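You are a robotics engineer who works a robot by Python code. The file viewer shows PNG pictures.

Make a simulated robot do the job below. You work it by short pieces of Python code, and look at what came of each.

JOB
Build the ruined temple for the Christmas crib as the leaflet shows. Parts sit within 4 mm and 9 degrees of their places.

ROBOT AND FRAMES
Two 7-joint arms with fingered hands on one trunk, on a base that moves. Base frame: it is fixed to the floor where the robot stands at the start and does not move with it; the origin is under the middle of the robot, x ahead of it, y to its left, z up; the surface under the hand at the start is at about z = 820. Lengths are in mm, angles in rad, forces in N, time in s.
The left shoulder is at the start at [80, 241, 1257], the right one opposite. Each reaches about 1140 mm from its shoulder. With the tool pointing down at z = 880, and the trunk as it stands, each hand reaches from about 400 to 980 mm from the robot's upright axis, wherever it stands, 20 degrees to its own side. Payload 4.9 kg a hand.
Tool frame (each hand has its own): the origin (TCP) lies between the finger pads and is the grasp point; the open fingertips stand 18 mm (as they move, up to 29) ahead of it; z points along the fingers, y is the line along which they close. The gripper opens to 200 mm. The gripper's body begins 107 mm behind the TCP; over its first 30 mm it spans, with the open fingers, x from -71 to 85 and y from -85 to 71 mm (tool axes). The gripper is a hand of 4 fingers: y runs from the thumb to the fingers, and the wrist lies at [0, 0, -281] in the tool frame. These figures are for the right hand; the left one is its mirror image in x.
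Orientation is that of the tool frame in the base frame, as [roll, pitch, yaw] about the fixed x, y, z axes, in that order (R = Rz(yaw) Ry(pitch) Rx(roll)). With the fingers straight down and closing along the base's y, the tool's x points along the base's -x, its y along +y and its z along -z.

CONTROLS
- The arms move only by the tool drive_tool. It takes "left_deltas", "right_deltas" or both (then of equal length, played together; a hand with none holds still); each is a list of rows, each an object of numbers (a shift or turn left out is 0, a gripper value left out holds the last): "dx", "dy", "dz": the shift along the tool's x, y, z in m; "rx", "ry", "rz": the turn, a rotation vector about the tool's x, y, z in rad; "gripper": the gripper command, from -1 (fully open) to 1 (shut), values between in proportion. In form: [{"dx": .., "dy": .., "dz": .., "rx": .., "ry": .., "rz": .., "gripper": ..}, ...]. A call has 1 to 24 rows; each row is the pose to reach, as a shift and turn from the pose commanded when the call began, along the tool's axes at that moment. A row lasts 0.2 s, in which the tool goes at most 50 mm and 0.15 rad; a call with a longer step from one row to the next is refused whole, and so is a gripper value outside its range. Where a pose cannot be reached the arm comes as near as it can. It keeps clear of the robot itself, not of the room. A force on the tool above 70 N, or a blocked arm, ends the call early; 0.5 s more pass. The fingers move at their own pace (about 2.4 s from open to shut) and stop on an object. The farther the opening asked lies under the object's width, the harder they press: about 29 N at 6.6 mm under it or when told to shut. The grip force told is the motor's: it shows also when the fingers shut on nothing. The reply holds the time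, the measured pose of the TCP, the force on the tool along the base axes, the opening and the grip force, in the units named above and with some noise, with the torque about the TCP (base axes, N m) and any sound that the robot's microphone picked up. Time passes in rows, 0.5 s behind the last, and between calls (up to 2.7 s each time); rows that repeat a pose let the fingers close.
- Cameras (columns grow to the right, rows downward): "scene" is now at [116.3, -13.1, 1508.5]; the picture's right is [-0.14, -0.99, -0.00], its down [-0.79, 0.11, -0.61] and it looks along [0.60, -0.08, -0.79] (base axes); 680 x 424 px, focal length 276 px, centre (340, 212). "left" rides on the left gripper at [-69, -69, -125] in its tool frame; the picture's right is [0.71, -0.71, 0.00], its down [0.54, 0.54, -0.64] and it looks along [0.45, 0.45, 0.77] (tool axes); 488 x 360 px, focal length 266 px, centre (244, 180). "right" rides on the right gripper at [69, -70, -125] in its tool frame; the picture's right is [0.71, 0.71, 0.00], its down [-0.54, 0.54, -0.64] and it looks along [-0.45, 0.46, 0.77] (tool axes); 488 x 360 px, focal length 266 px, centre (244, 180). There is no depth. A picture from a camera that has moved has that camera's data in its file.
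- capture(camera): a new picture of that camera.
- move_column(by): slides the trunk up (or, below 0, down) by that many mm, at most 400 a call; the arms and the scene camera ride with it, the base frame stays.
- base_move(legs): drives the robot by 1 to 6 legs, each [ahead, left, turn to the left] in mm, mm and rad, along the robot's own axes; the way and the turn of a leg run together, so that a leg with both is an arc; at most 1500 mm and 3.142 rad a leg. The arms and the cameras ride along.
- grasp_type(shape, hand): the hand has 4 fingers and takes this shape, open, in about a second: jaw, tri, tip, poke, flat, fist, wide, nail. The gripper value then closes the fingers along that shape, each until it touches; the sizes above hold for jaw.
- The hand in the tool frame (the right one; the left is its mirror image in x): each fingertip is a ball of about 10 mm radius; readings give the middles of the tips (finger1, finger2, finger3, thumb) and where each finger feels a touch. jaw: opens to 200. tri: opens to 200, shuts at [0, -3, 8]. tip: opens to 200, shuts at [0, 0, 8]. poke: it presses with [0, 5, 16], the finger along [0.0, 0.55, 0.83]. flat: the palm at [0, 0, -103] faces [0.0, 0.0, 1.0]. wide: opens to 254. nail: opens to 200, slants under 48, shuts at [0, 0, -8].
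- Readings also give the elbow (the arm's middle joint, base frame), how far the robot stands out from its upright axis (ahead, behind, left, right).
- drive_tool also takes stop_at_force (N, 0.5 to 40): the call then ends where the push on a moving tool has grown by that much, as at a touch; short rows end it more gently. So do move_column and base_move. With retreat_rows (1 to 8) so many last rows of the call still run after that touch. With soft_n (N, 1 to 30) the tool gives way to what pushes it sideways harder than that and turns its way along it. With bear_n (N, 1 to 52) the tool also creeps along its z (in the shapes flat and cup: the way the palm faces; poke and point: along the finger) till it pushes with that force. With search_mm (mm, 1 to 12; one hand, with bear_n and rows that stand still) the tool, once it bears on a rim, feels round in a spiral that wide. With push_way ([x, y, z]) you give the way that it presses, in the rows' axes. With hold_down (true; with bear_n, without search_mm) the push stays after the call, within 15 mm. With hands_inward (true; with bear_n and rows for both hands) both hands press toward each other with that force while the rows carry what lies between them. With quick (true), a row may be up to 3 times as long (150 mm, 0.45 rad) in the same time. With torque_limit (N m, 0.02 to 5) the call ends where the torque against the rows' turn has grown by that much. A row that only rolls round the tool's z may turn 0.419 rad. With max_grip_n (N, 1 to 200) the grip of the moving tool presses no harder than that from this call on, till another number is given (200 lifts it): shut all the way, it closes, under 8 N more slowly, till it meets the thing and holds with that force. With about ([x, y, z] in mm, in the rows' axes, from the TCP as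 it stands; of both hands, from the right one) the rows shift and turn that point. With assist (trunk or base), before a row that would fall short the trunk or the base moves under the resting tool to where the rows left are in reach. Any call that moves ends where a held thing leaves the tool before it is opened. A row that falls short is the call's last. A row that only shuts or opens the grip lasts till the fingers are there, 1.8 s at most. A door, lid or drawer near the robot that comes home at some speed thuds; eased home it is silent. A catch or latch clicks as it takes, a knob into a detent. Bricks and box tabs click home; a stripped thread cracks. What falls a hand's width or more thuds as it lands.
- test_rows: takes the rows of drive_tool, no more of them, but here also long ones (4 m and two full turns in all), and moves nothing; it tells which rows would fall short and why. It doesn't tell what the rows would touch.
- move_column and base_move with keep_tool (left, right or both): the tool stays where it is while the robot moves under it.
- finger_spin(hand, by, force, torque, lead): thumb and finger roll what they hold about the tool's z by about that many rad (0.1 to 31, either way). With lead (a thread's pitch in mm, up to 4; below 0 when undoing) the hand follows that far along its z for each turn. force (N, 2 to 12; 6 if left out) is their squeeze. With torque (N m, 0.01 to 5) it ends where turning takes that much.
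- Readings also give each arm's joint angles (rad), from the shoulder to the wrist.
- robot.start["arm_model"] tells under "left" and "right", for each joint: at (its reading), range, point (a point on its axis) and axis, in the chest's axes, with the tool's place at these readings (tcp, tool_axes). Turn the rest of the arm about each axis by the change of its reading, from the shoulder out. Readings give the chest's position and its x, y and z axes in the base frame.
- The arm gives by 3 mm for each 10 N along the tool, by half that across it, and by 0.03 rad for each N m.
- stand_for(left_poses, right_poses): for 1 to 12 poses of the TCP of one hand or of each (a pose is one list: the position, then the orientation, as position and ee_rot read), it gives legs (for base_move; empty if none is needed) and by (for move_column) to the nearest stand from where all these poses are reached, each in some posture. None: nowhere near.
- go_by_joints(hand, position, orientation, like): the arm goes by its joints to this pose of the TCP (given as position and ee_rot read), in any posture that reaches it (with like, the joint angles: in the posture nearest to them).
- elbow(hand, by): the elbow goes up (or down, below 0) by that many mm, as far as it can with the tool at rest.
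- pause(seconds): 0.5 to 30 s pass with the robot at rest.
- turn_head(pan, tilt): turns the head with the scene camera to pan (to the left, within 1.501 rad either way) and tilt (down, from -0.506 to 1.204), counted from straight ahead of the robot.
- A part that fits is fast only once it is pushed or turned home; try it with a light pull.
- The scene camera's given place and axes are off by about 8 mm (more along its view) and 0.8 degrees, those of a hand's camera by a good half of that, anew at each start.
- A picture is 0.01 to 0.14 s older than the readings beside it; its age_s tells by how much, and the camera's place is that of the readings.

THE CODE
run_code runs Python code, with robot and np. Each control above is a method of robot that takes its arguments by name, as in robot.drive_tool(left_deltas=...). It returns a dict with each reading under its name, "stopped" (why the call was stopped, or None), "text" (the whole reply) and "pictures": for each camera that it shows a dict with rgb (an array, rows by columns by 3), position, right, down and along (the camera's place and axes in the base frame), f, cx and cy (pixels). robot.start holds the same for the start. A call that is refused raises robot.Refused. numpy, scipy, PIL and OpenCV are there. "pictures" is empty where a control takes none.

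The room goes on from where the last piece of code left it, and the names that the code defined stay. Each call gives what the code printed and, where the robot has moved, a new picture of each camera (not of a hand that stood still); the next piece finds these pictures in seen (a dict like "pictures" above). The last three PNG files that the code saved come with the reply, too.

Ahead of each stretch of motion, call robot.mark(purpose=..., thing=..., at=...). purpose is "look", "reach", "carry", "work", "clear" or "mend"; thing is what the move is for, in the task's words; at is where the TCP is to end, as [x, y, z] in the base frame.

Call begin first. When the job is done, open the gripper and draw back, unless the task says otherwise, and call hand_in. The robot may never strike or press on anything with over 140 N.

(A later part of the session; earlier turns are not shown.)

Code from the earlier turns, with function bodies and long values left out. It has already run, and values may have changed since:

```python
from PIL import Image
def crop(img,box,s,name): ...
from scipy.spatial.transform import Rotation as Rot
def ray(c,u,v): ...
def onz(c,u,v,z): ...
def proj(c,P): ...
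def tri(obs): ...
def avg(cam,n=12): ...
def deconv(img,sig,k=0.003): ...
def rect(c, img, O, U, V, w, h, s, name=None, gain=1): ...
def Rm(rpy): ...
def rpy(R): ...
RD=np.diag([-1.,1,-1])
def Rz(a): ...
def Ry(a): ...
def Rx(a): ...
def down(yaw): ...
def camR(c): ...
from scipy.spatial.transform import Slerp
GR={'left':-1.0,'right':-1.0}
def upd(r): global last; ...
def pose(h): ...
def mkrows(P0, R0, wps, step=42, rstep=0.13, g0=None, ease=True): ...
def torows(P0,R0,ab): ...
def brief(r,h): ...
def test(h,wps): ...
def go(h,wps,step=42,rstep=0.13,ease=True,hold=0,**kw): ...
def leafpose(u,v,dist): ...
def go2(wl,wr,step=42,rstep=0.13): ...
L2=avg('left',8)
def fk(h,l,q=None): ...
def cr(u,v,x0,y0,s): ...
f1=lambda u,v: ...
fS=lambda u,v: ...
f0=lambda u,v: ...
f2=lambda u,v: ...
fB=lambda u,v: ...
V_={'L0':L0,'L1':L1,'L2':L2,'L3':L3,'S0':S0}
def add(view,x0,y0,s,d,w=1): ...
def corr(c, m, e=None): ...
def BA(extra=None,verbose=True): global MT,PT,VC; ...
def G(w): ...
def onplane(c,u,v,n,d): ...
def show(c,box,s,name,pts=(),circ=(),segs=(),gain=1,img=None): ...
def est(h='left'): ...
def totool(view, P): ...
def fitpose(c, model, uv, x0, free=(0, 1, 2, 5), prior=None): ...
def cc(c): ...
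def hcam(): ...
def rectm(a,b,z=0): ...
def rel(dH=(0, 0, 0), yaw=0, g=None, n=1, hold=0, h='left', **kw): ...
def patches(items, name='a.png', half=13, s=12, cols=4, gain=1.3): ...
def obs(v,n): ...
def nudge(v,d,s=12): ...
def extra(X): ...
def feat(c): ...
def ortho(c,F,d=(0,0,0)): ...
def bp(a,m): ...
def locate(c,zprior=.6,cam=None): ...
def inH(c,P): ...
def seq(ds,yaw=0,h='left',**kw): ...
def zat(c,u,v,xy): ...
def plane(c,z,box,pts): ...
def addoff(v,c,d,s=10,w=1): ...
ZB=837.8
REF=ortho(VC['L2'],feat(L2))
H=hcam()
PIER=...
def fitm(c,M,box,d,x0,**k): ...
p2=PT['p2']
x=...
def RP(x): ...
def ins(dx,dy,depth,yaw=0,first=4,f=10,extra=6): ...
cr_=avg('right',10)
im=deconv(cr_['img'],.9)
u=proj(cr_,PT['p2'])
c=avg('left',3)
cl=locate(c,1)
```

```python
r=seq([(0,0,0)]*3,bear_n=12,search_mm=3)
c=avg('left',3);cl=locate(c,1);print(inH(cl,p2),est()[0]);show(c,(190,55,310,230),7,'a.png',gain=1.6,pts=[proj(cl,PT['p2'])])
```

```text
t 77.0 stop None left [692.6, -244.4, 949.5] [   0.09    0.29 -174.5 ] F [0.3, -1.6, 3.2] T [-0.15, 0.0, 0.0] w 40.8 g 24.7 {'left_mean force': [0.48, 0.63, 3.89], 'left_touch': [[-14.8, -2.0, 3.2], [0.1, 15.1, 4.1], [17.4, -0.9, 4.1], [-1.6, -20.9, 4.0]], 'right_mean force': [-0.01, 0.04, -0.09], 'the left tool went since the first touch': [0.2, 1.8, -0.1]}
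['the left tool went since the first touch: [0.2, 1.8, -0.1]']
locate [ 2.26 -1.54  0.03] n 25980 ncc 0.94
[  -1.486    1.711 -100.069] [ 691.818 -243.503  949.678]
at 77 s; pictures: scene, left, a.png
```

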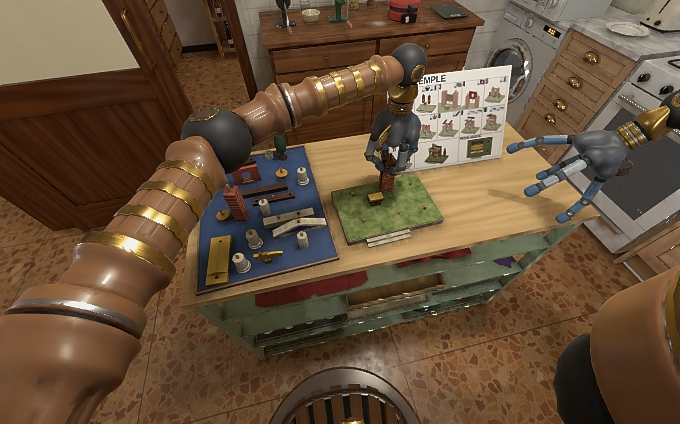

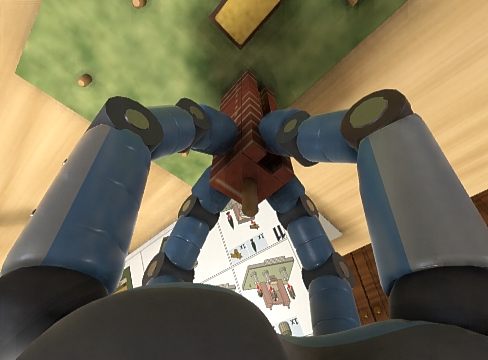

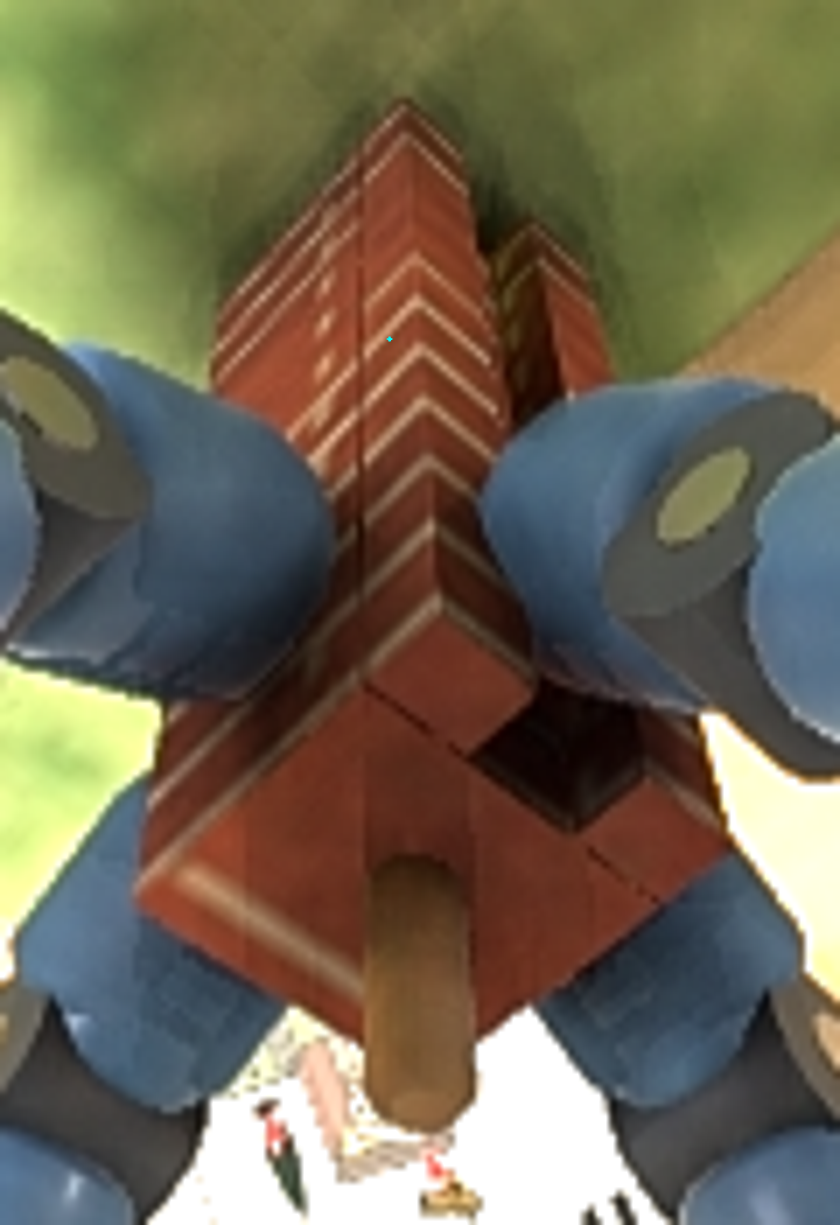

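```python
def release(w,up=0,n=3):
    # ease off the push, then open; the rows go on without waiting for the fingers
    return seq([(0,0,up*.6,G(w)),(0,0,up,G(w))]+[(0,0,up+.05*i,G(w)) for i in range(1,n)])
robot.mark(purpose='clear',thing='brick pier',at=[693,-245,1015])
r=release(60,1.5)
cA=np.mean([PT['pA%d'%i] for i in(1,2,3,4)],0);print(cA)
robot.mark(purpose='reach',thing='second brick pier',at=[float(cA[0]),float(cA[1]),935])
P,R=pose('left');Rg=down(-99.8)
r=go('left',[(P+[0,0,55],R),(P+[-3,25,72],R),((cA[0]+3,cA[1]-25,1018),Rg),((cA[0],cA[1],995),Rg),((cA[0],cA[1],936),Rg)],step=38,hold=1)
c=avg('left',4);show(c,(170,40,330,230),6,'a.png',gain=1.6);print(est()[0])
```

```text
t 78.5 stop None left [693.7, -243.6, 949.0] [  -0.09    0.17 -174.39] F [-0.1, 0.8, 0.3] T [-0.02, 0.02, -0.03] w 59.9 g 0.0 {}
[661.743 211.893 944.395]
t 82.6 stop None left [661.5, 213.2, 935.9] [  0.03  -0.29 -99.61] F [0.0, -0.4, 0.1] T [0.02, -0.04, 0.04] w 59.9 g 0.0 {}
[660.712 212.589 935.599]
at 83 s; pictures: scene, left, a.png
```

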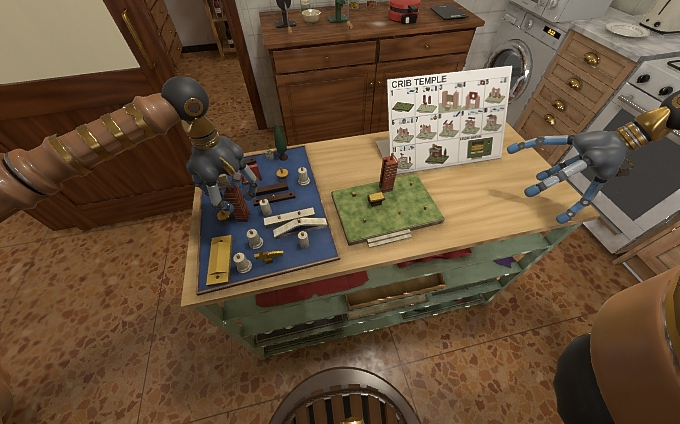

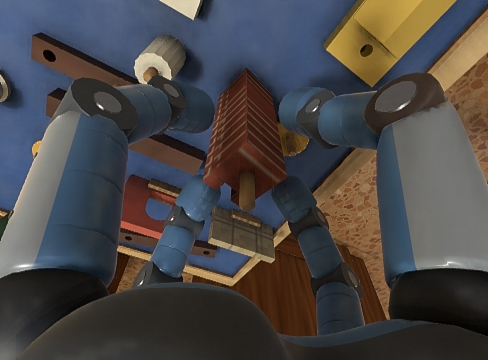

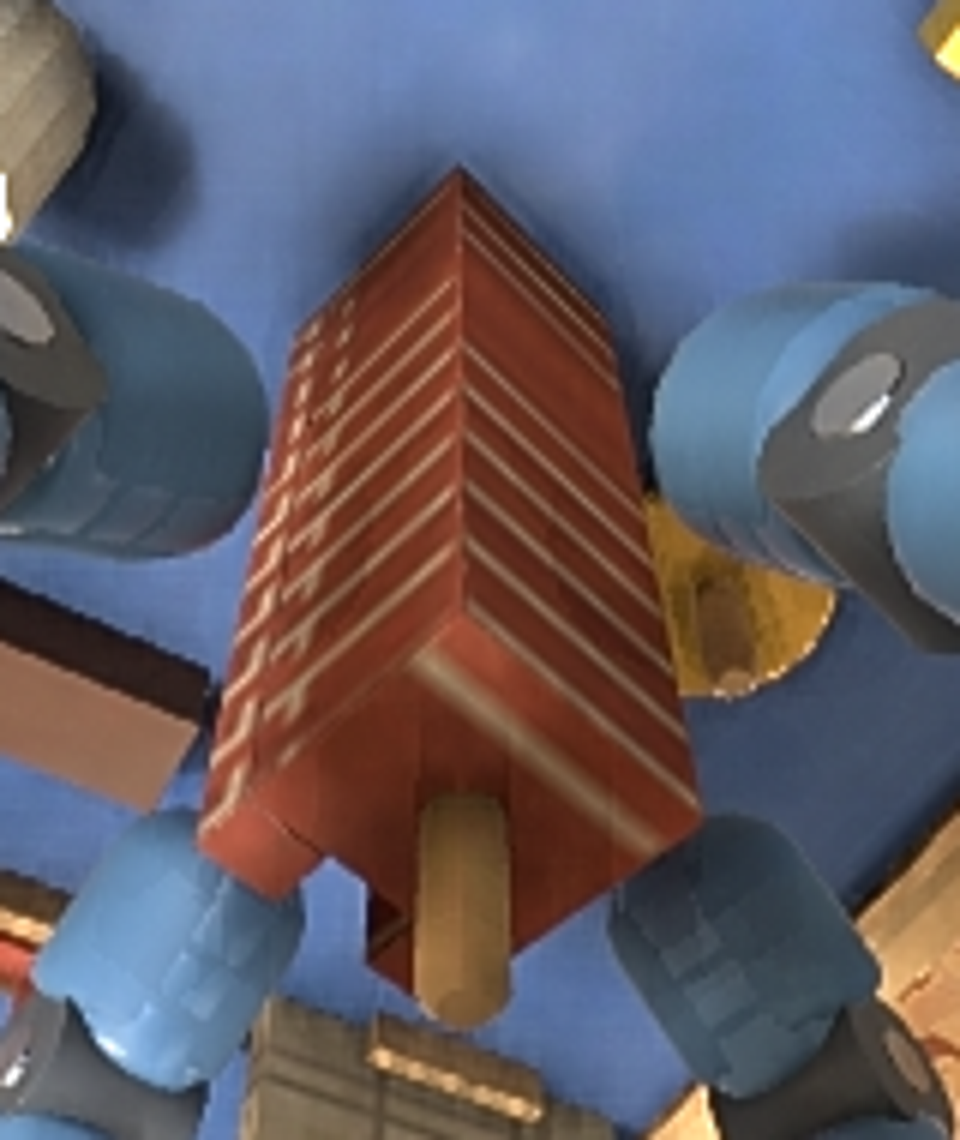

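```python
x=fitm(H,PIER,(170,40,6),dict(f=(464,612),r=(196,843),l=(701,822),fb=(459,164),rb=(296,335),lb=(607,318)),[0,0,9,0,0,90],free=range(6))
ctr=x[:3]+RP(x)@[1.85,0,-13];print(ctr)
assert np.abs(ctr[:2]).max()<4
d=(ctr[0],ctr[1],0)
r=seq([d+(G(54),),d+(G(47),),d+(G(41),),d+(G(37),),d+(1,),d+(1,)],yaw=x[5]-90,max_grip_n=25)
assert r['left_grasp_force']>15
p1=PT['p1'];robot.mark(purpose='carry',thing='second brick pier',at=[float(p1[0]),float(p1[1]),950])
P,R=pose('left');Rg=down(-173.5)
r=go('left',[(P+[0,0,50],R),(P+[0,-15,85],R),((p1[0]-3,p1[1]+25,1012),Rg),((p1[0],p1[1],995),Rg),((p1[0],p1[1],972),Rg)],step=35,hold=1)
c=avg('left',5);cl=locate(c,1);print(inH(cl,p1),est()[0]);show(c,(190,55,310,230),7,'a.png',gain=1.6)
```

```text
fit [ 1.65 -2.35  9.69  0.18 -0.1  89.88] sd [0.3  0.3  0.57 0.12 0.12 0.27] res [-0.2  0.2 -0.1 -0.1  0.3 -0.1  0.1  0.1  0.  -0.1 -0.2 -0. ]
[ 1.614 -0.477 -3.302]
t 84.6 stop None left [661.8, 211.6, 935.4] [  0.03  -0.29 -99.61] F [0.2, -0.5, 0.2] T [0.0, 0.02, -0.02] w 43.7 g 25.7 {'left_mean force': [0.1, 0.14, 0.01], 'left_touch': [[-15.3, -0.6, 3.8], [0.0, 17.1, 2.7], [16.2, -0.3, 3.6], [-1.0, -18.0, 5.6]], 'right_mean force': [-0.14, 0.06, 0.06]}
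t 88.3 stop None left [678.2, -139.3, 969.9] [  -0.26    0.17 -173.87] F [-0.8, 0.0, -0.9] T [-0.01, -0.02, 0.02] w 43.5 g 25.1 {'left_touch': [[-15.8, -0.3, 4.3], [0.8, 17.9, 2.4], [15.8, 0.0, 3.5], [0.2, -18.6, 5.0]]}
locate [ 0.88 -1.46 -2.08] n 34150 ncc 0.9
[  -2.881   -2.073 -119.338] [ 678.243 -138.662  970.496]
at 88 s; pictures: scene, left, a.png
```

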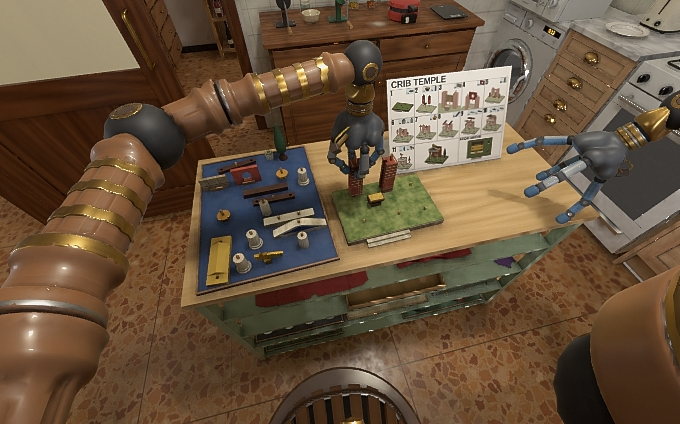

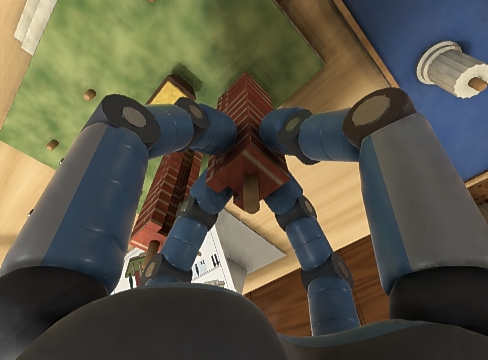

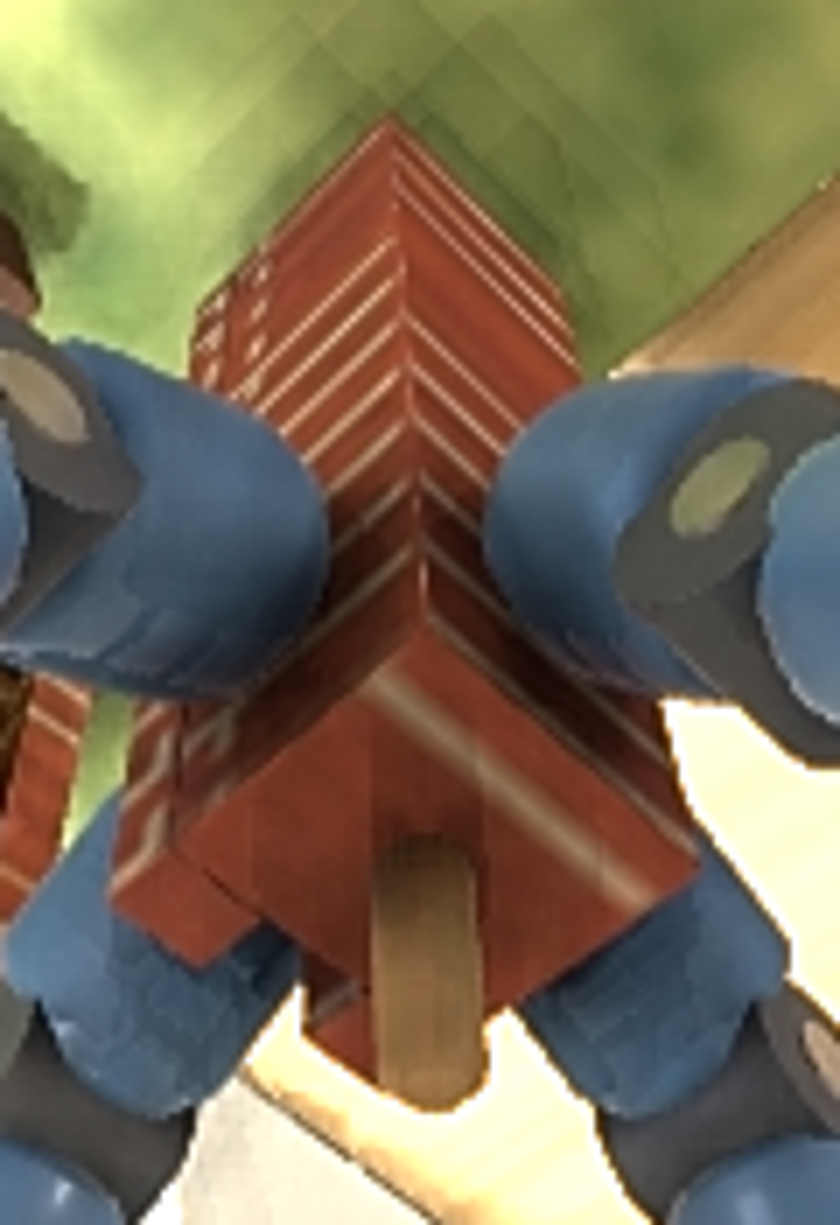

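```python
x=fitm(H,PIER,(190,55,7),dict(f=(427,622),r=(108,906),l=(698,868),fb=(390,114),rb=(198,310),lb=(563,292)),[0,0,10,0,0,90],free=range(6))
def RHB(c): return camR(hcam())@camR(c).T
def aim(cl,x,pref,Pdes,yaw):
    # hand shift and turn (hand frame) that bring the held part's point pref to Pdes, upright, with this yaw
    Q=RHB(cl)@Rz(yaw)@RP(x).T;t=inH(cl,Pdes)-Q@(x[:3]+RP(x)@np.array(pref,float));rv=Rot.from_matrix(Q).as_rotvec()
    up=RHB(cl)@[0,0,1.];print('shift',t.round(2),'turn',np.degrees(rv).round(2));return t,rv,up
def drive(ts,**kw):
    rows=[]
    for e in ts:
        v=RD@np.array(e[0],float)/1000;w=RD@np.array(e[1],float);row=dict(zip(('dx','dy','dz','rx','ry','rz'),map(float,list(v)+list(w))))
        if len(e)>2: row['gripper']=float(e[2]);GR['left']=float(e[2])
        rows.append(row)
    r=upd(robot.drive_tool(left_deltas=rows,**kw));brief(r,'left');return r
def enter(t,rv,up,zs,**kw): return drive([(t+up*z,rv) for z in zs],**kw)
def lower(zs,dH=(0,0,0),**kw):
    R=pose('left')[1];up=RD@R.T@[0,0,1.]
    return drive([(np.array(dH)+up*z,(0,0,0)) for z in zs],**kw)
t,rv,up=aim(cl,x,(0,0,-122),p1,-83.5)
robot.mark(purpose='work',thing='second brick pier onto its peg',at=[float(p1[0]),float(p1[1]),949])
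r=enter(t,rv,up,[6,3,1,-2,-5,-5,-5])
c=avg('left',3);cl=locate(c,1);print(inH(cl,p1),x[:3]+RP(x)@[0,0,-122],est()[0])
```

```text
fit [ 0.13 -3.24 11.48  0.11 -1.67 89.82] sd [0.31 0.29 0.56 0.12 0.11 0.27] res [-0.3  0.6 -0.2 -0.8  0.7  0.1  0.  -0.   0.2  0.3 -0.4 -0.2]
shift [-3.58  0.13 -8.89] turn [-1.31 -0.41  0.69]
t 89.7 stop None left [682.7, -138.0, 958.1] [  -1.52   -0.52 -173.01] F [0.6, 0.2, -0.6] T [-0.04, 0.02, 0.02] w 43.5 g 25.3 {'left_mean force': [-0.29, 0.28, -1.3], 'left_touch': [[-16.0, -0.3, 4.7], [-0.1, 17.8, 3.3], [16.3, 0.1, 3.8], [-0.7, -18.3, 5.1]], 'right_mean force': [-0.12, -0.07, 0.39]}
locate [ 1.48 -1.47 -1.4 ] n 33155 ncc 0.89
[   0.154    0.955 -107.711] [  -0.094    0.32  -110.47 ] [ 682.421 -137.103  958.397]
at 90 s; pictures: scene, left
```

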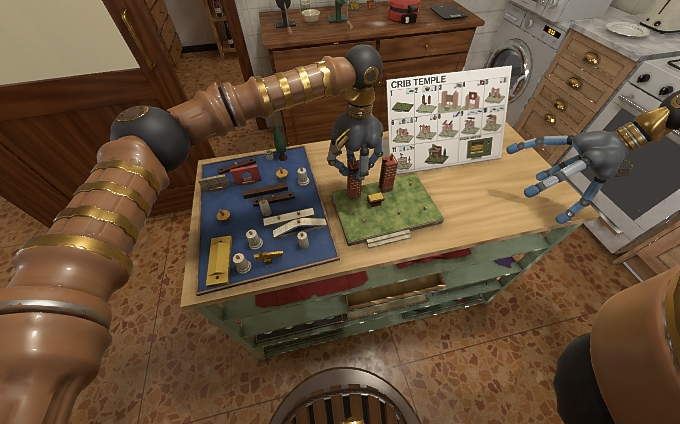

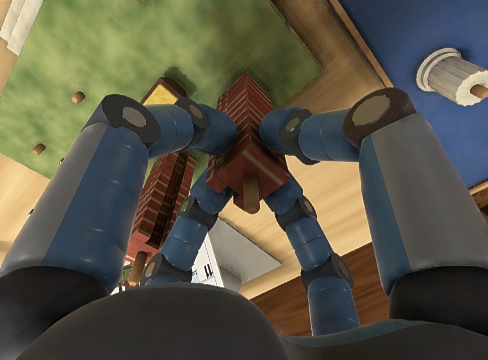

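```python
r=lower([-3,-6,-9,-12,-14,-14,-14],dH=(.2,.5,0))
c=avg('left',3);cl=locate(c,1);print(inH(cl,p1),x[:3]+RP(x)@[0,0,-122],est()[0])
```

```text
t 91.3 stop None left [681.4, -137.1, 949.3] [  -1.24   -0.34 -173.01] F [-1.6, 0.3, 14.4] T [0.02, 0.0, 0.02] w 44.1 g 24.7 {'left_mean force': [-1.72, 0.47, 13.06], 'left_touch': [[-16.0, 0.3, 4.6], [0.0, 17.9, 3.8], [16.0, -0.2, 3.7], [0.3, -18.2, 4.1]], 'right_mean force': [-0.06, 0.08, -0.15]}
locate [ 1.77 -1.28 -0.5 ] n 29914 ncc 0.9
[ -1.243   0.713 -99.54 ] [  -0.094    0.32  -110.47 ] [ 680.8   -137.094  949.614]
at 91 s; pictures: scene, left
```

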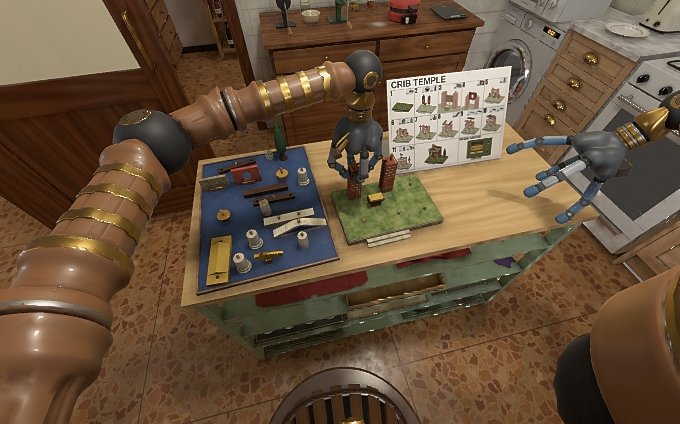

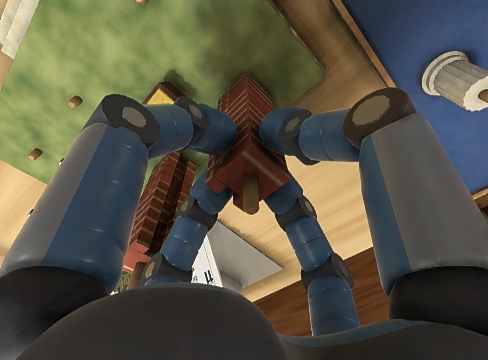

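```python
for z in([3,5.5,5.5,5.5],[1.5,1.5,1.5,1.5]):
    r=lower(z)
    c=avg('left',3);cl=locate(c,1);print(inH(cl,p1),est()[0])
```

```text
t 92.1 stop None left [682.5, -138.4, 950.4] [  -1.41   -0.46 -173.01] F [-0.1, 0.3, 1.1] T [0.01, -0.01, 0.02] w 43.9 g 24.4 {'left_mean force': [-0.68, 0.69, 1.31], 'left_touch': [[-16.0, 0.0, 4.1], [-0.2, 17.6, 2.8], [16.2, 0.1, 3.9], [-0.1, -17.7, 4.6]], 'right_mean force': [0.15, -0.14, 0.0]}
locate [ 0.96 -0.85 -0.37] n 30499 ncc 0.9
[  -0.41     0.467 -100.372] [ 682.2   -138.071  950.447]
t 93.0 stop None left [682.7, -138.3, 950.4] [  -1.35   -0.46 -172.95] F [0.4, -0.2, -0.4] T [0.0, 0.01, 0.03] w 43.9 g 24.9 {'left_mean force': [-0.01, 0.02, -0.22], 'left_touch': [[-15.5, 0.2, 3.5], [0.2, 18.1, 3.0], [16.3, -0.2, 4.2], [-0.1, -18.2, 3.9]], 'right_mean force': [0.15, -0.39, 0.0]}
locate [ 0.91 -0.77 -0.38] n 30413 ncc 0.89
[  -0.187    0.573 -100.467] [ 682.486 -137.996  950.53 ]
at 93 s; pictures: scene
```

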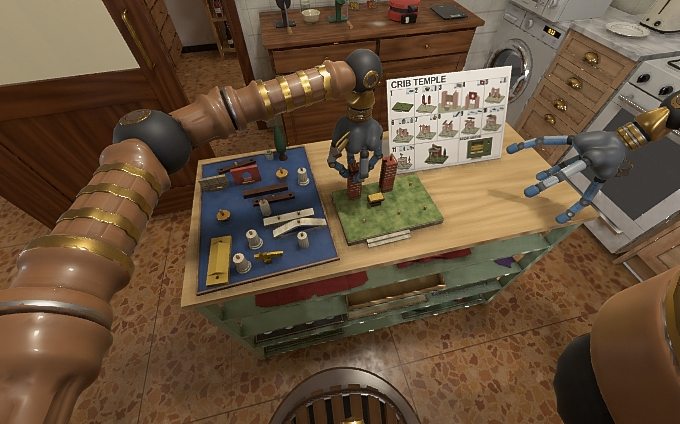

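```python
r=lower([1.5,1.5,1.5,1.5])
c=avg('left',3);cl=locate(c,1);print(inH(cl,p1),est()[0])
```

```text
t 93.9 stop None left [682.3, -137.4, 952.7] [  -1.35   -0.46 -172.95] F [0.8, -0.6, -1.4] T [-0.03, -0.04, -0.01] w 43.9 g 24.7 {'left_mean force': [0.11, -0.01, -0.91], 'left_touch': [[-15.7, -0.1, 3.6], [-0.1, 17.7, 3.3], [15.7, 0.1, 5.0], [-0.2, -18.0, 4.3]], 'right_mean force': [0.04, 0.03, 0.0]}
locate [ 0.89 -1.89 -1.46] n 31154 ncc 0.91
[  -0.718    0.742 -102.245] [ 682.086 -136.946  953.13 ]
at 94 s; pictures: scene
```

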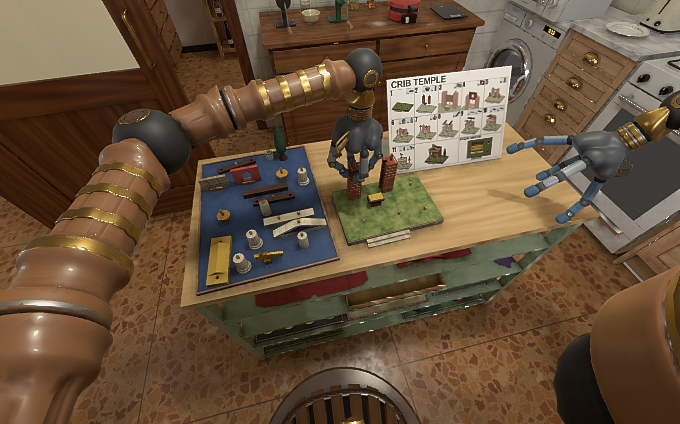

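```python
r=lower([-3,-6,-6])
robot.mark(purpose='clear',thing='second brick pier',at=[682,-138,1015])
r=release(60,2)
cS=np.mean([PT['st%d'%i] for i in(1,2,3,4)],0);d=PT['st1']+PT['st2']-PT['st3']-PT['st4'];aS=np.degrees(np.arctan2(d[1],d[0]));print(cS,aS)
robot.mark(purpose='reach',thing='stone wall',at=[float(cS[0]),float(cS[1]),873])
def lean(yaw,a): return Rz(yaw)@Ry(a)@RD   # lean about the pinch axis
RS=lean(aS-180,-13);print(RS[:,2],RS[:,1])
P,R=pose('left');hov=cS+[0,0,0]-RS[:,2]*0+[0,0,78]
test('left',[(P+[0,0,65],R),(hov,RS),(cS,RS)])
r=go('left',[(P+[0,0,55],R),(P+[3,25,68],R),(hov+[-15,-50,35],lean(aS-190,-10)),(hov,RS)],step=40)
r=upd(robot.grasp_type(shape='tip',hand='left'));GR['left']=-1;brief(r,'left')
L9=avg('left',5);V_['L9']=L9;show(L9,(150,30,350,180),7,'a.png',gain=1.6)
```

```text
t 94.6 stop None left [682.0, -137.1, 950.9] [  -1.29   -0.29 -173.01] F [-0.4, 0.6, 5.5] T [-0.02, -0.06, 0.0] w 43.9 g 24.6 {'left_touch': [[-15.1, 1.3, 4.2], [-0.4, 17.9, 4.1], [16.1, -0.8, 3.9], [0.3, -17.4, 4.8]]}
t 95.9 stop None left [682.2, -137.8, 948.2] [  -1.47   -0.46 -173.01] F [-0.2, 0.0, 0.6] T [0.02, 0.04, 0.01] w 60.2 g 0.1 {}
[798.542 305.753 873.563] 97.23483751015503
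[ 0.028 -0.223 -0.974] [0.992 0.126 0.   ]
every row is in reach
left fingertips at the last pose, as now bent (base frame): [[805.0, 266.0, 875.0], [838.0, 307.0, 867.0], [795.0, 340.0, 858.0], [761.0, 298.0, 867.0]]
t 99.6 stop None left [798.8, 304.1, 950.3] [  0.15 -13.18 -83.11] F [0.6, 0.5, 1.1] T [0.02, -0.01, 0.0] w 59.6 g 0.0 {}
t 100.5 stop None left [798.8, 304.1, 950.4] [  0.26 -13.18 -83.11] F [0.3, 0.2, -0.1] T [0.01, 0.01, 0.03] w 191.0 g 0.0 {}
at 101 s; pictures: scene, left, a.png
```

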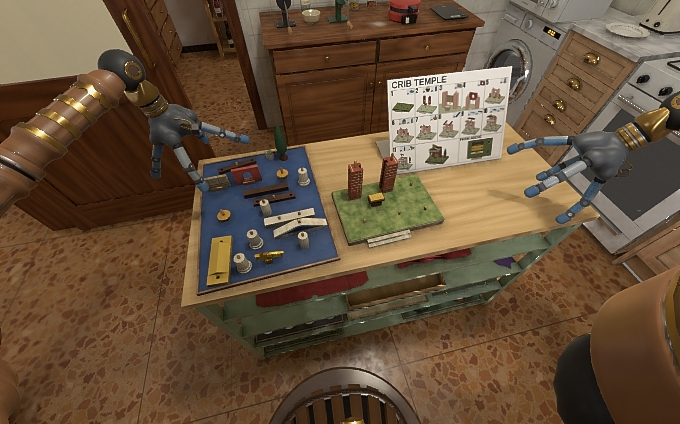

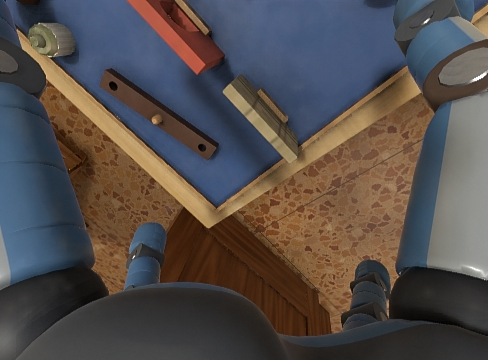

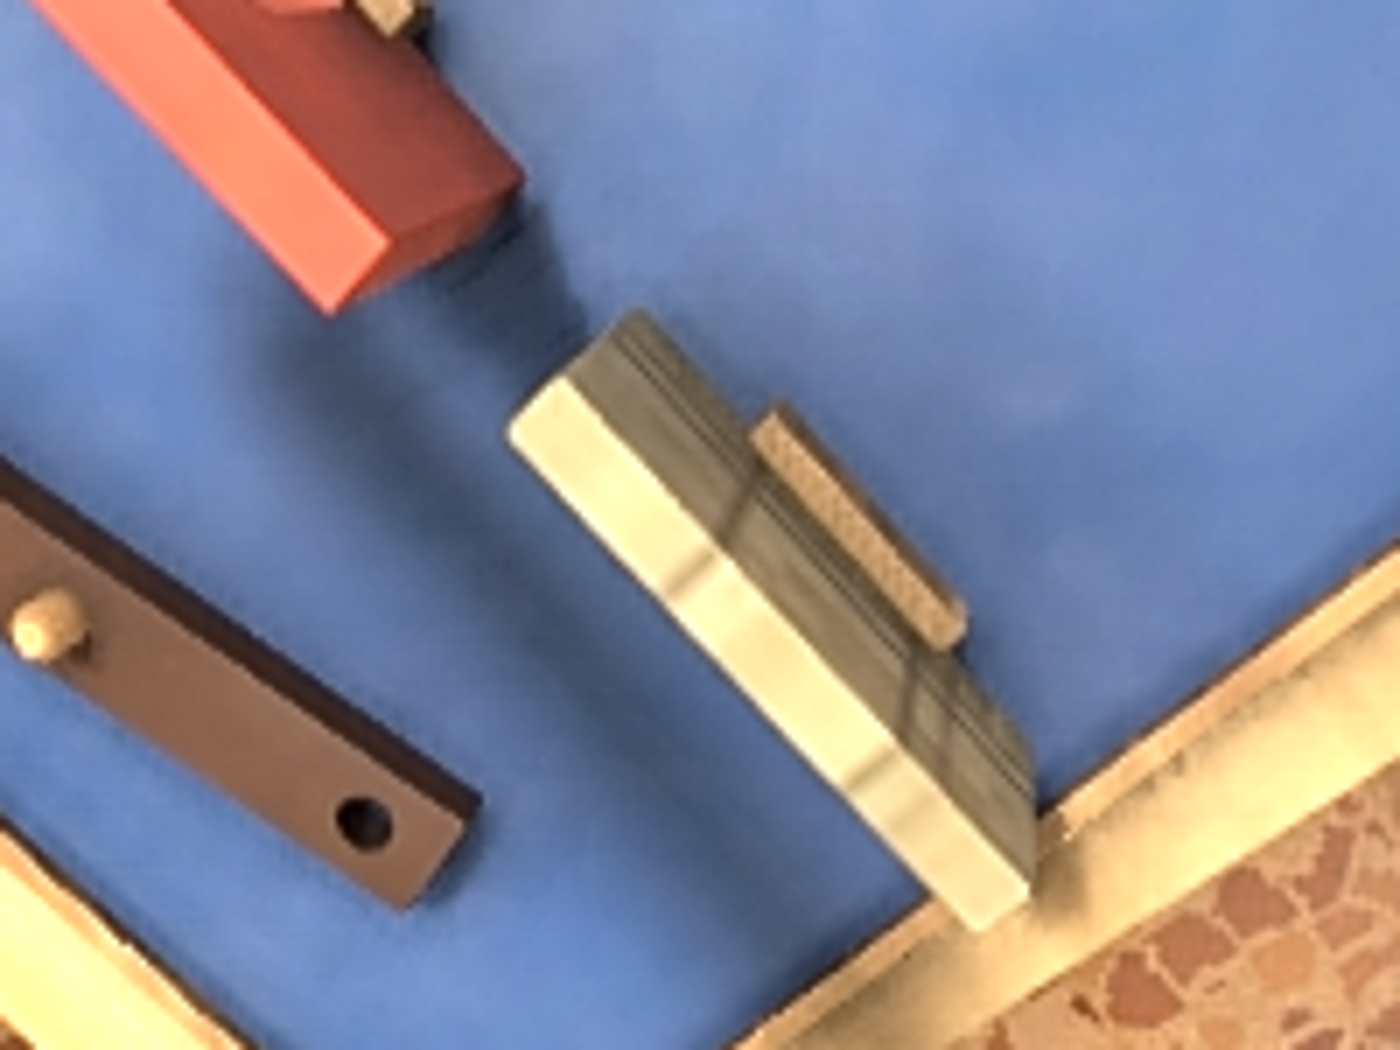

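```python
add('L9',150,30,7,dict(st4=(565,374),st3=(507,432),st2=(979,932),st1=(1030,889),red1=(389,243),red2=(329,316),bBh1=(364,824),bBp=(33,637)))
def refit():
    global H,REF,ZB
    BA(extra,verbose=False);H=hcam();ZB=float(PT['p1'][2]-12);REF=ortho(VC['L2'],feat(L2))
refit()
Q=np.array([PT['st%d'%i] for i in(1,2,3,4)]);print(Q,np.linalg.norm(Q-np.roll(Q,1,0),axis=1),ZB)
Q2=np.array([PT['red%d'%i] for i in(1,2,3,4)]);print(np.linalg.norm(Q2-np.roll(Q2,1,0),axis=1))
cS=Q.mean(0);d=Q[0]+Q[1]-Q[2]-Q[3];aS=np.degrees(np.arctan2(d[1],d[0]));print(cS,aS)
print(zat(VC['L9'],*cr(641,306,150,30,7),PT['st4']),zat(VC['L9'],*cr(1033,752,150,30,7),PT['st1']),zat(VC['L9'],*cr(525,177,150,30,7),PT['red1']))
def descend(Pt,Rg,w,zs,nclose=9,z1=None):
    # narrow the fingers on the way to the point above, then sink; the start is the best estimate of the pose
    P,R=est();Pt=np.array(Pt,float);A=Pt+[0,0,zs[0]]
    sl=Slerp([0,1],Rot.from_matrix(np.array([R,Rg])))
    ab=[(P+(A-P)*t,sl(t).as_matrix(),G(w)) for t in np.linspace(0,1,nclose+1)[1:]]+[(Pt+[0,0,z],Rg,G(w)) for z in zs[1:]]
    r=upd(robot.drive_tool(left_deltas=torows(P,R,ab)));GR['left']=G(w);brief(r,'left');print(r['left_fingertips'],est()[0]);return r
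RS=lean(aS-180,-13);tS=cS+[0,0,-7.5]-RS[:,2]*6.5
r=descend(tS,RS,34,[36,28,18,8,1,0,0],nclose=10)
c=avg('left',4);show(c,(150,70,350,250),6,'a.png',gain=1.6)
```

```text
L [-0.747  3.144  0.918  0.494 -0.256  0.01 ] sd [0.535 1.775 2.305 0.077 0.091 0.083]
S [-1.779 -2.524  0.048 -0.075 -0.035  0.63 ] sd [2.73  2.968 2.886 0.185 0.178 0.12 ]
L0 [ 0.127 -0.684  0.383 -0.014  0.003  0.005] rms 0.16 []
L1 [ 0.157  0.068  0.891 -0.006 -0.014  0.022] rms 0.37 [('red2', [-0.9, -0.2]), ('st2', [-1.1, 0.0]), ('pA4', [-1.3, 0.6])]
L2 [-0.432  0.008  0.687 -0.012 -0.004  0.01 ] rms 0.12 []
L3 [ 0.289  0.053  0.405 -0.005 -0.011  0.013] rms 0.36 [('red1', [-1.5, -0.0]), ('st1', [-1.0, 0.1])]
L4 [-0.029 -0.027 -0.246  0.004  0.007  0.001] rms 0.44 [('st2', [-0.5, -1.0])]
L5 [-0.982 -0.27  -0.958  0.006 -0.015 -0.027] rms 0.21 []
L7 [ 0.116  0.608 -1.079  0.014  0.005 -0.004] rms 0.14 []
L8 [ 0.177 -0.534 -0.982 -0.013  0.028 -0.017] rms 0.22 []
L9 [ 0.386  0.778  0.633  0.018  0.005 -0.009] rms 0.39 [('st1', [0.9, 0.3])]
S0 [ 0.048  0.032  0.032  0.002  0.    -0.002] rms 0.31 [('capB', [-1.2, -0.6])]
[[788.355 346.347 875.678]
 [797.594 347.324 875.9  ]
 [807.863 264.635 875.908]
 [798.695 263.363 875.867]] [83.626  9.293 83.324  9.256] 839.7208494463833
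[84.932  9.518 84.453  9.482]
[798.126 305.417 875.838] 97.09090358027431
(np.float64(825.4), np.float64(0.5)) (np.float64(828.2), np.float64(0.3)) (np.float64(827.0), np.float64(0.6))
t 104.2 stop None left [797.8, 308.4, 877.9] [ -0.21 -12.89 -82.88] F [0.2, -0.6, 0.4] T [0.03, -0.01, 0.02] w 28.8 g 0.1 {}
[[-144.9, -0.6, -12.8], [-0.4, 30.3, 9.8], [143.4, 0.2, -9.9], [0.4, -29.8, 10.2]] [797.876 309.453 878.108]
at 104 s; pictures: scene, left, a.png
```

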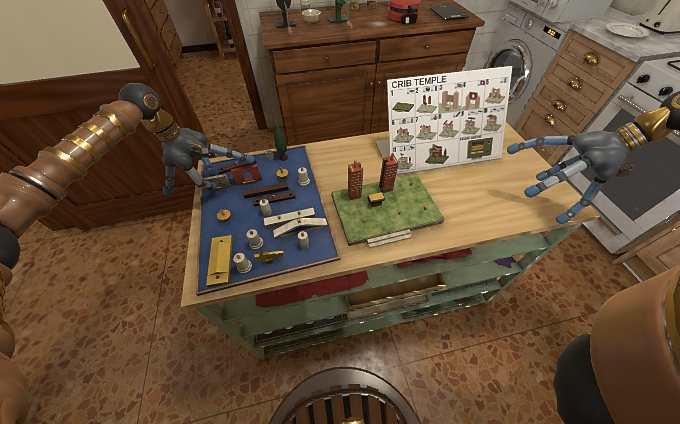

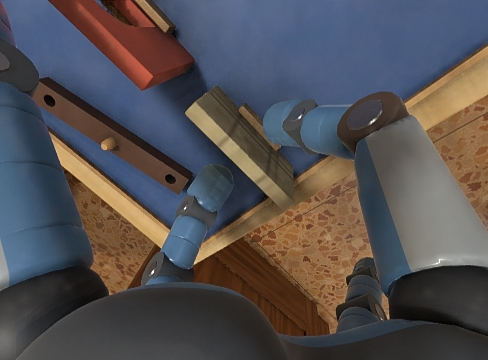

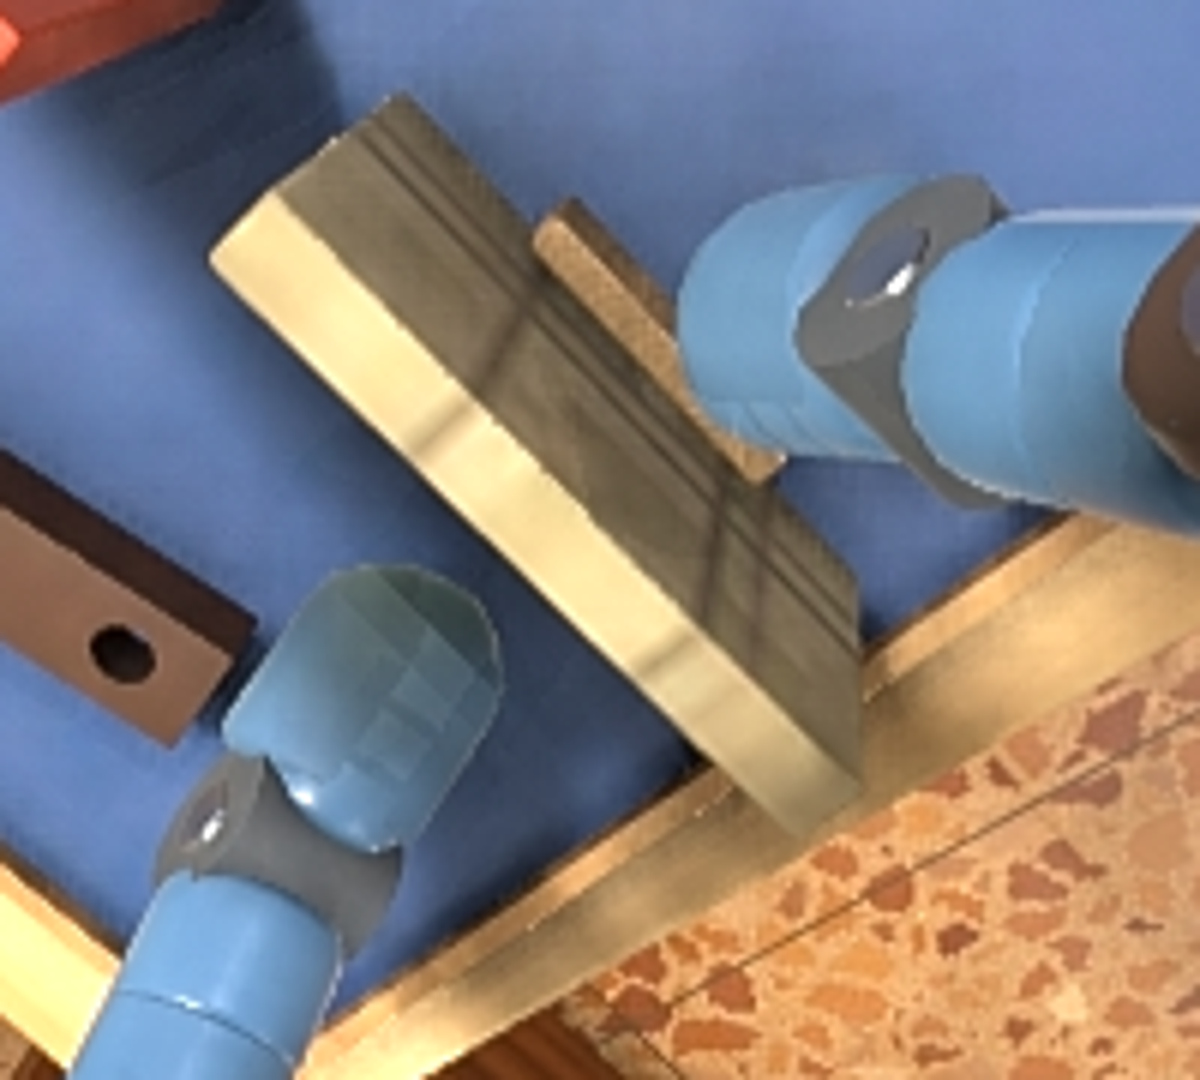

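```python
extra0=extra
def extra(X): return extra0(X)+[(X['p1'][2]-12-843.0)/.7]
V_['L10']=c;add('L10',150,70,6,dict(st4=(273,187),st3=(207,259),st2=(803,841),st1=(859,787),bBh1=(123,655)))
refit();print(ZB,H['position'])
def wallm(h,L=83.4,t=9.2): return dict(a=(-L/2,t/2,0),b=(-L/2,-t/2,0),c=(L/2,-t/2,0),d=(L/2,t/2,0),ab=(-L/2,t/2,-h),db=(L/2,t/2,-h))
Q=np.array([PT['st%d'%i] for i in(1,2,3,4)]);print(Q,np.linalg.norm(Q-np.roll(Q,1,0),axis=1))
print(inH(VC['L10'],Q),inH(VC['L10'],Q.mean(0)))
print(zat(VC['L10'],*cr(398,90,150,70,6),PT['st4']),zat(VC['L10'],*cr(856,588,150,70,6),PT['st1']),[zat(VC['L5'],*uv,PT[n]) for n,uv in (('rb1',cr(45,885,200,30,8)),('rb2',cr(195,930,200,30,8)))])
```

```text
L [-0.954  4.71  -1.094  0.497 -0.215 -0.013] sd [0.483 0.828 1.005 0.073 0.084 0.08 ]
S [-1.405 -3.764 -1.788 -0.051 -0.066  0.609] sd [2.699 2.762 2.188 0.184 0.176 0.117]
L0 [-0.096 -0.632  0.458 -0.013  0.01   0.006] rms 0.16 []
L1 [ 0.142  0.162  0.981 -0.003 -0.02   0.022] rms 0.37 [('red2', [-0.9, -0.2]), ('st2', [-0.9, 0.1]), ('pA4', [-1.3, 0.6])]
L10 [ 0.445 -0.333 -0.836 -0.012  0.005 -0.011] rms 0.43 []
L2 [-0.337  0.23   0.837 -0.008 -0.007  0.012] rms 0.13 []
L3 [ 0.21   0.115  0.529 -0.006 -0.008  0.014] rms 0.36 [('red1', [-1.5, -0.1]), ('st1', [-1.0, 0.2])]
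L4 [-0.068  0.006 -0.151  0.004  0.007 -0.   ] rms 0.54 [('st2', [-0.5, -1.5])]
L5 [-1.093 -0.168 -0.817  0.007 -0.014 -0.022] rms 0.21 []
L7 [ 0.174  0.717 -0.92   0.016  0.003 -0.003] rms 0.14 []
L8 [ 0.21  -0.636 -0.816 -0.016  0.026 -0.02 ] rms 0.23 []
L9 [ 0.186  0.508  0.935  0.016  0.005 -0.002] rms 0.32 []
S0 [ 0.052  0.023  0.065  0.002 -0.    -0.002] rms 0.31 [('capB', [-1.2, -0.6])]
842.808407251812 [ 67.62  -66.272 128.865]
[[788.306 346.367 878.111]
 [797.151 347.712 878.753]
 [807.759 264.74  878.551]
 [798.298 263.533 878.51 ]] [83.436  8.97  83.647  9.538]
[[-36.256  -5.643   8.995]
 [-36.364   3.297   9.717]
 [ 45.123   3.804  -9.167]
 [ 45.159  -5.734  -9.258]] [ 4.415 -1.069  0.072]
(np.float64(832.2), np.float64(0.1)) (np.float64(832.1), np.float64(0.8)) [(np.float64(827.8), np.float64(0.2)), (np.float64(826.6), np.float64(0.1))]
at 104 s; pictures: none, as the robot has not moved
```

```python
d=(2.3,-1.1,-.5)
r=seq([d+(G(26),),d+(G(18),),d+(1,),d+(1,)],max_grip_n=9);print(r['left_fingertips'])
c=avg('left',4);show(c,(150,70,350,250),5,'a.png',gain=1.6)
```

```text
t 106.8 stop None left [797.5, 307.7, 876.6] [ -0.21 -12.89 -82.88] F [-0.5, 0.9, 0.5] T [-0.01, -0.02, -0.01] w 7.0 g 8.9 {'left_mean force': [-0.07, -0.11, 0.15], 'left_touch': [None, [0.3, 6.3, 7.7], None, [-0.7, -4.2, 8.4]], 'right_mean force': [-0.23, -0.04, 0.17]}
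[[-125.7, 0.5, 0.7], [-0.1, 12.7, 7.9], [128.7, 0.0, 0.1], [-0.6, -10.6, 8.4]]
at 107 s; pictures: scene, left, a.png
```

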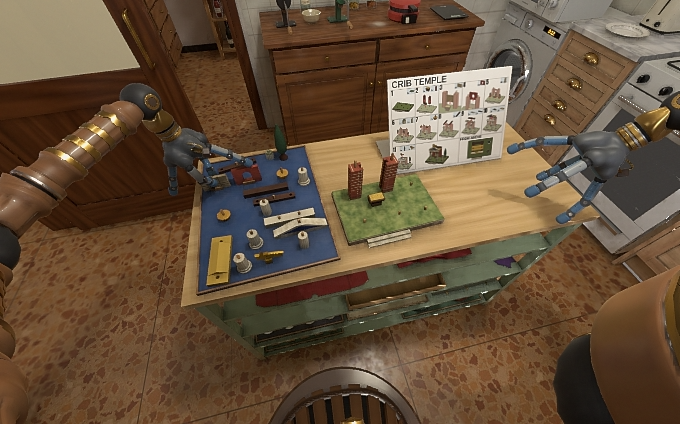

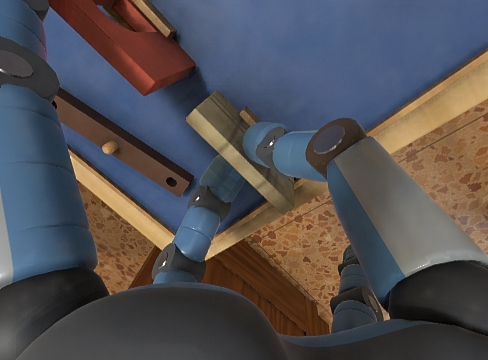

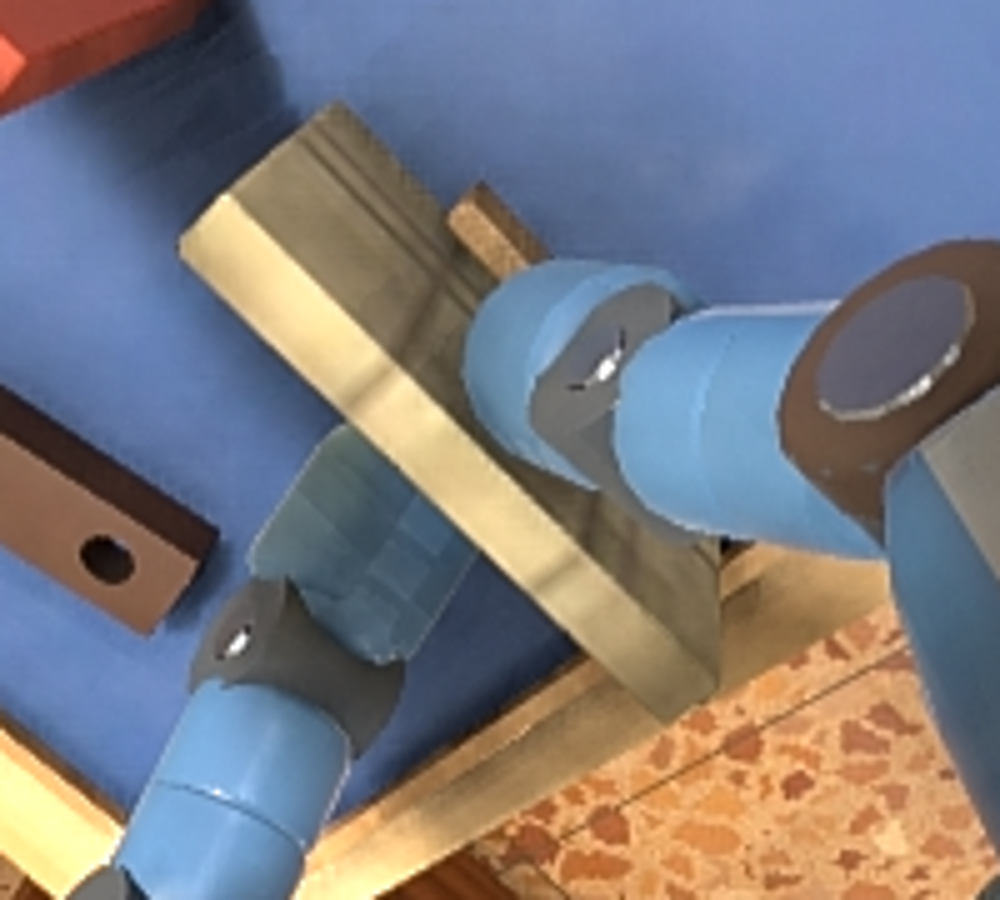

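```python
wc=(PT['p1']+PT['p2'])/2;d=PT['p1']-PT['p2'];aB=np.degrees(np.arctan2(d[1],d[0]));print(wc,aB,np.linalg.norm(d))
robot.mark(purpose='carry',thing='stone wall',at=[float(wc[0]),float(wc[1]),915])
P,R=pose('left');RW=lean(aB-180,-13)
r=go('left',[(P+[0,0,25],R)],step=12,ease=False)
P,R=pose('left')
r=go('left',[(P+[0,0,60],R),((775,200,1040),RW),((wc[0]+10,wc[1]+120,1066),RW),((wc[0],wc[1]+15,1062),RW),((wc[0],wc[1]+1,1034),RW)],step=38,hold=1)
c=avg('left',5);cl=locate(c,1);print(est()[0]);show(c,(130,50,350,250),6,'a.png',gain=1.5)
```

```text
[ 688.713 -190.95   854.808] 96.61717653093751 110.22276854453497
t 107.9 stop None left [797.5, 307.3, 902.4] [ -0.21 -12.83 -82.88] F [0.3, 0.0, 0.2] T [0.03, -0.02, 0.01] w 7.0 g 9.1 {'left_touch': [None, [-0.3, 5.9, 8.0], None, [-0.2, -4.3, 8.7]]}
t 112.1 stop None left [690.2, -191.4, 1034.5] [  0.15 -13.18 -83.51] F [-0.1, -0.2, -1.4] T [-0.04, 0.02, 0.01] w 6.9 g 9.0 {'left_touch': [None, [-0.7, 6.3, 8.6], None, [0.2, -4.0, 8.3]]}
locate [ 1.38 -1.13 -0.34] n 36422 ncc 0.92
[ 689.953 -190.495 1034.318]
at 112 s; pictures: scene, left, a.png
```

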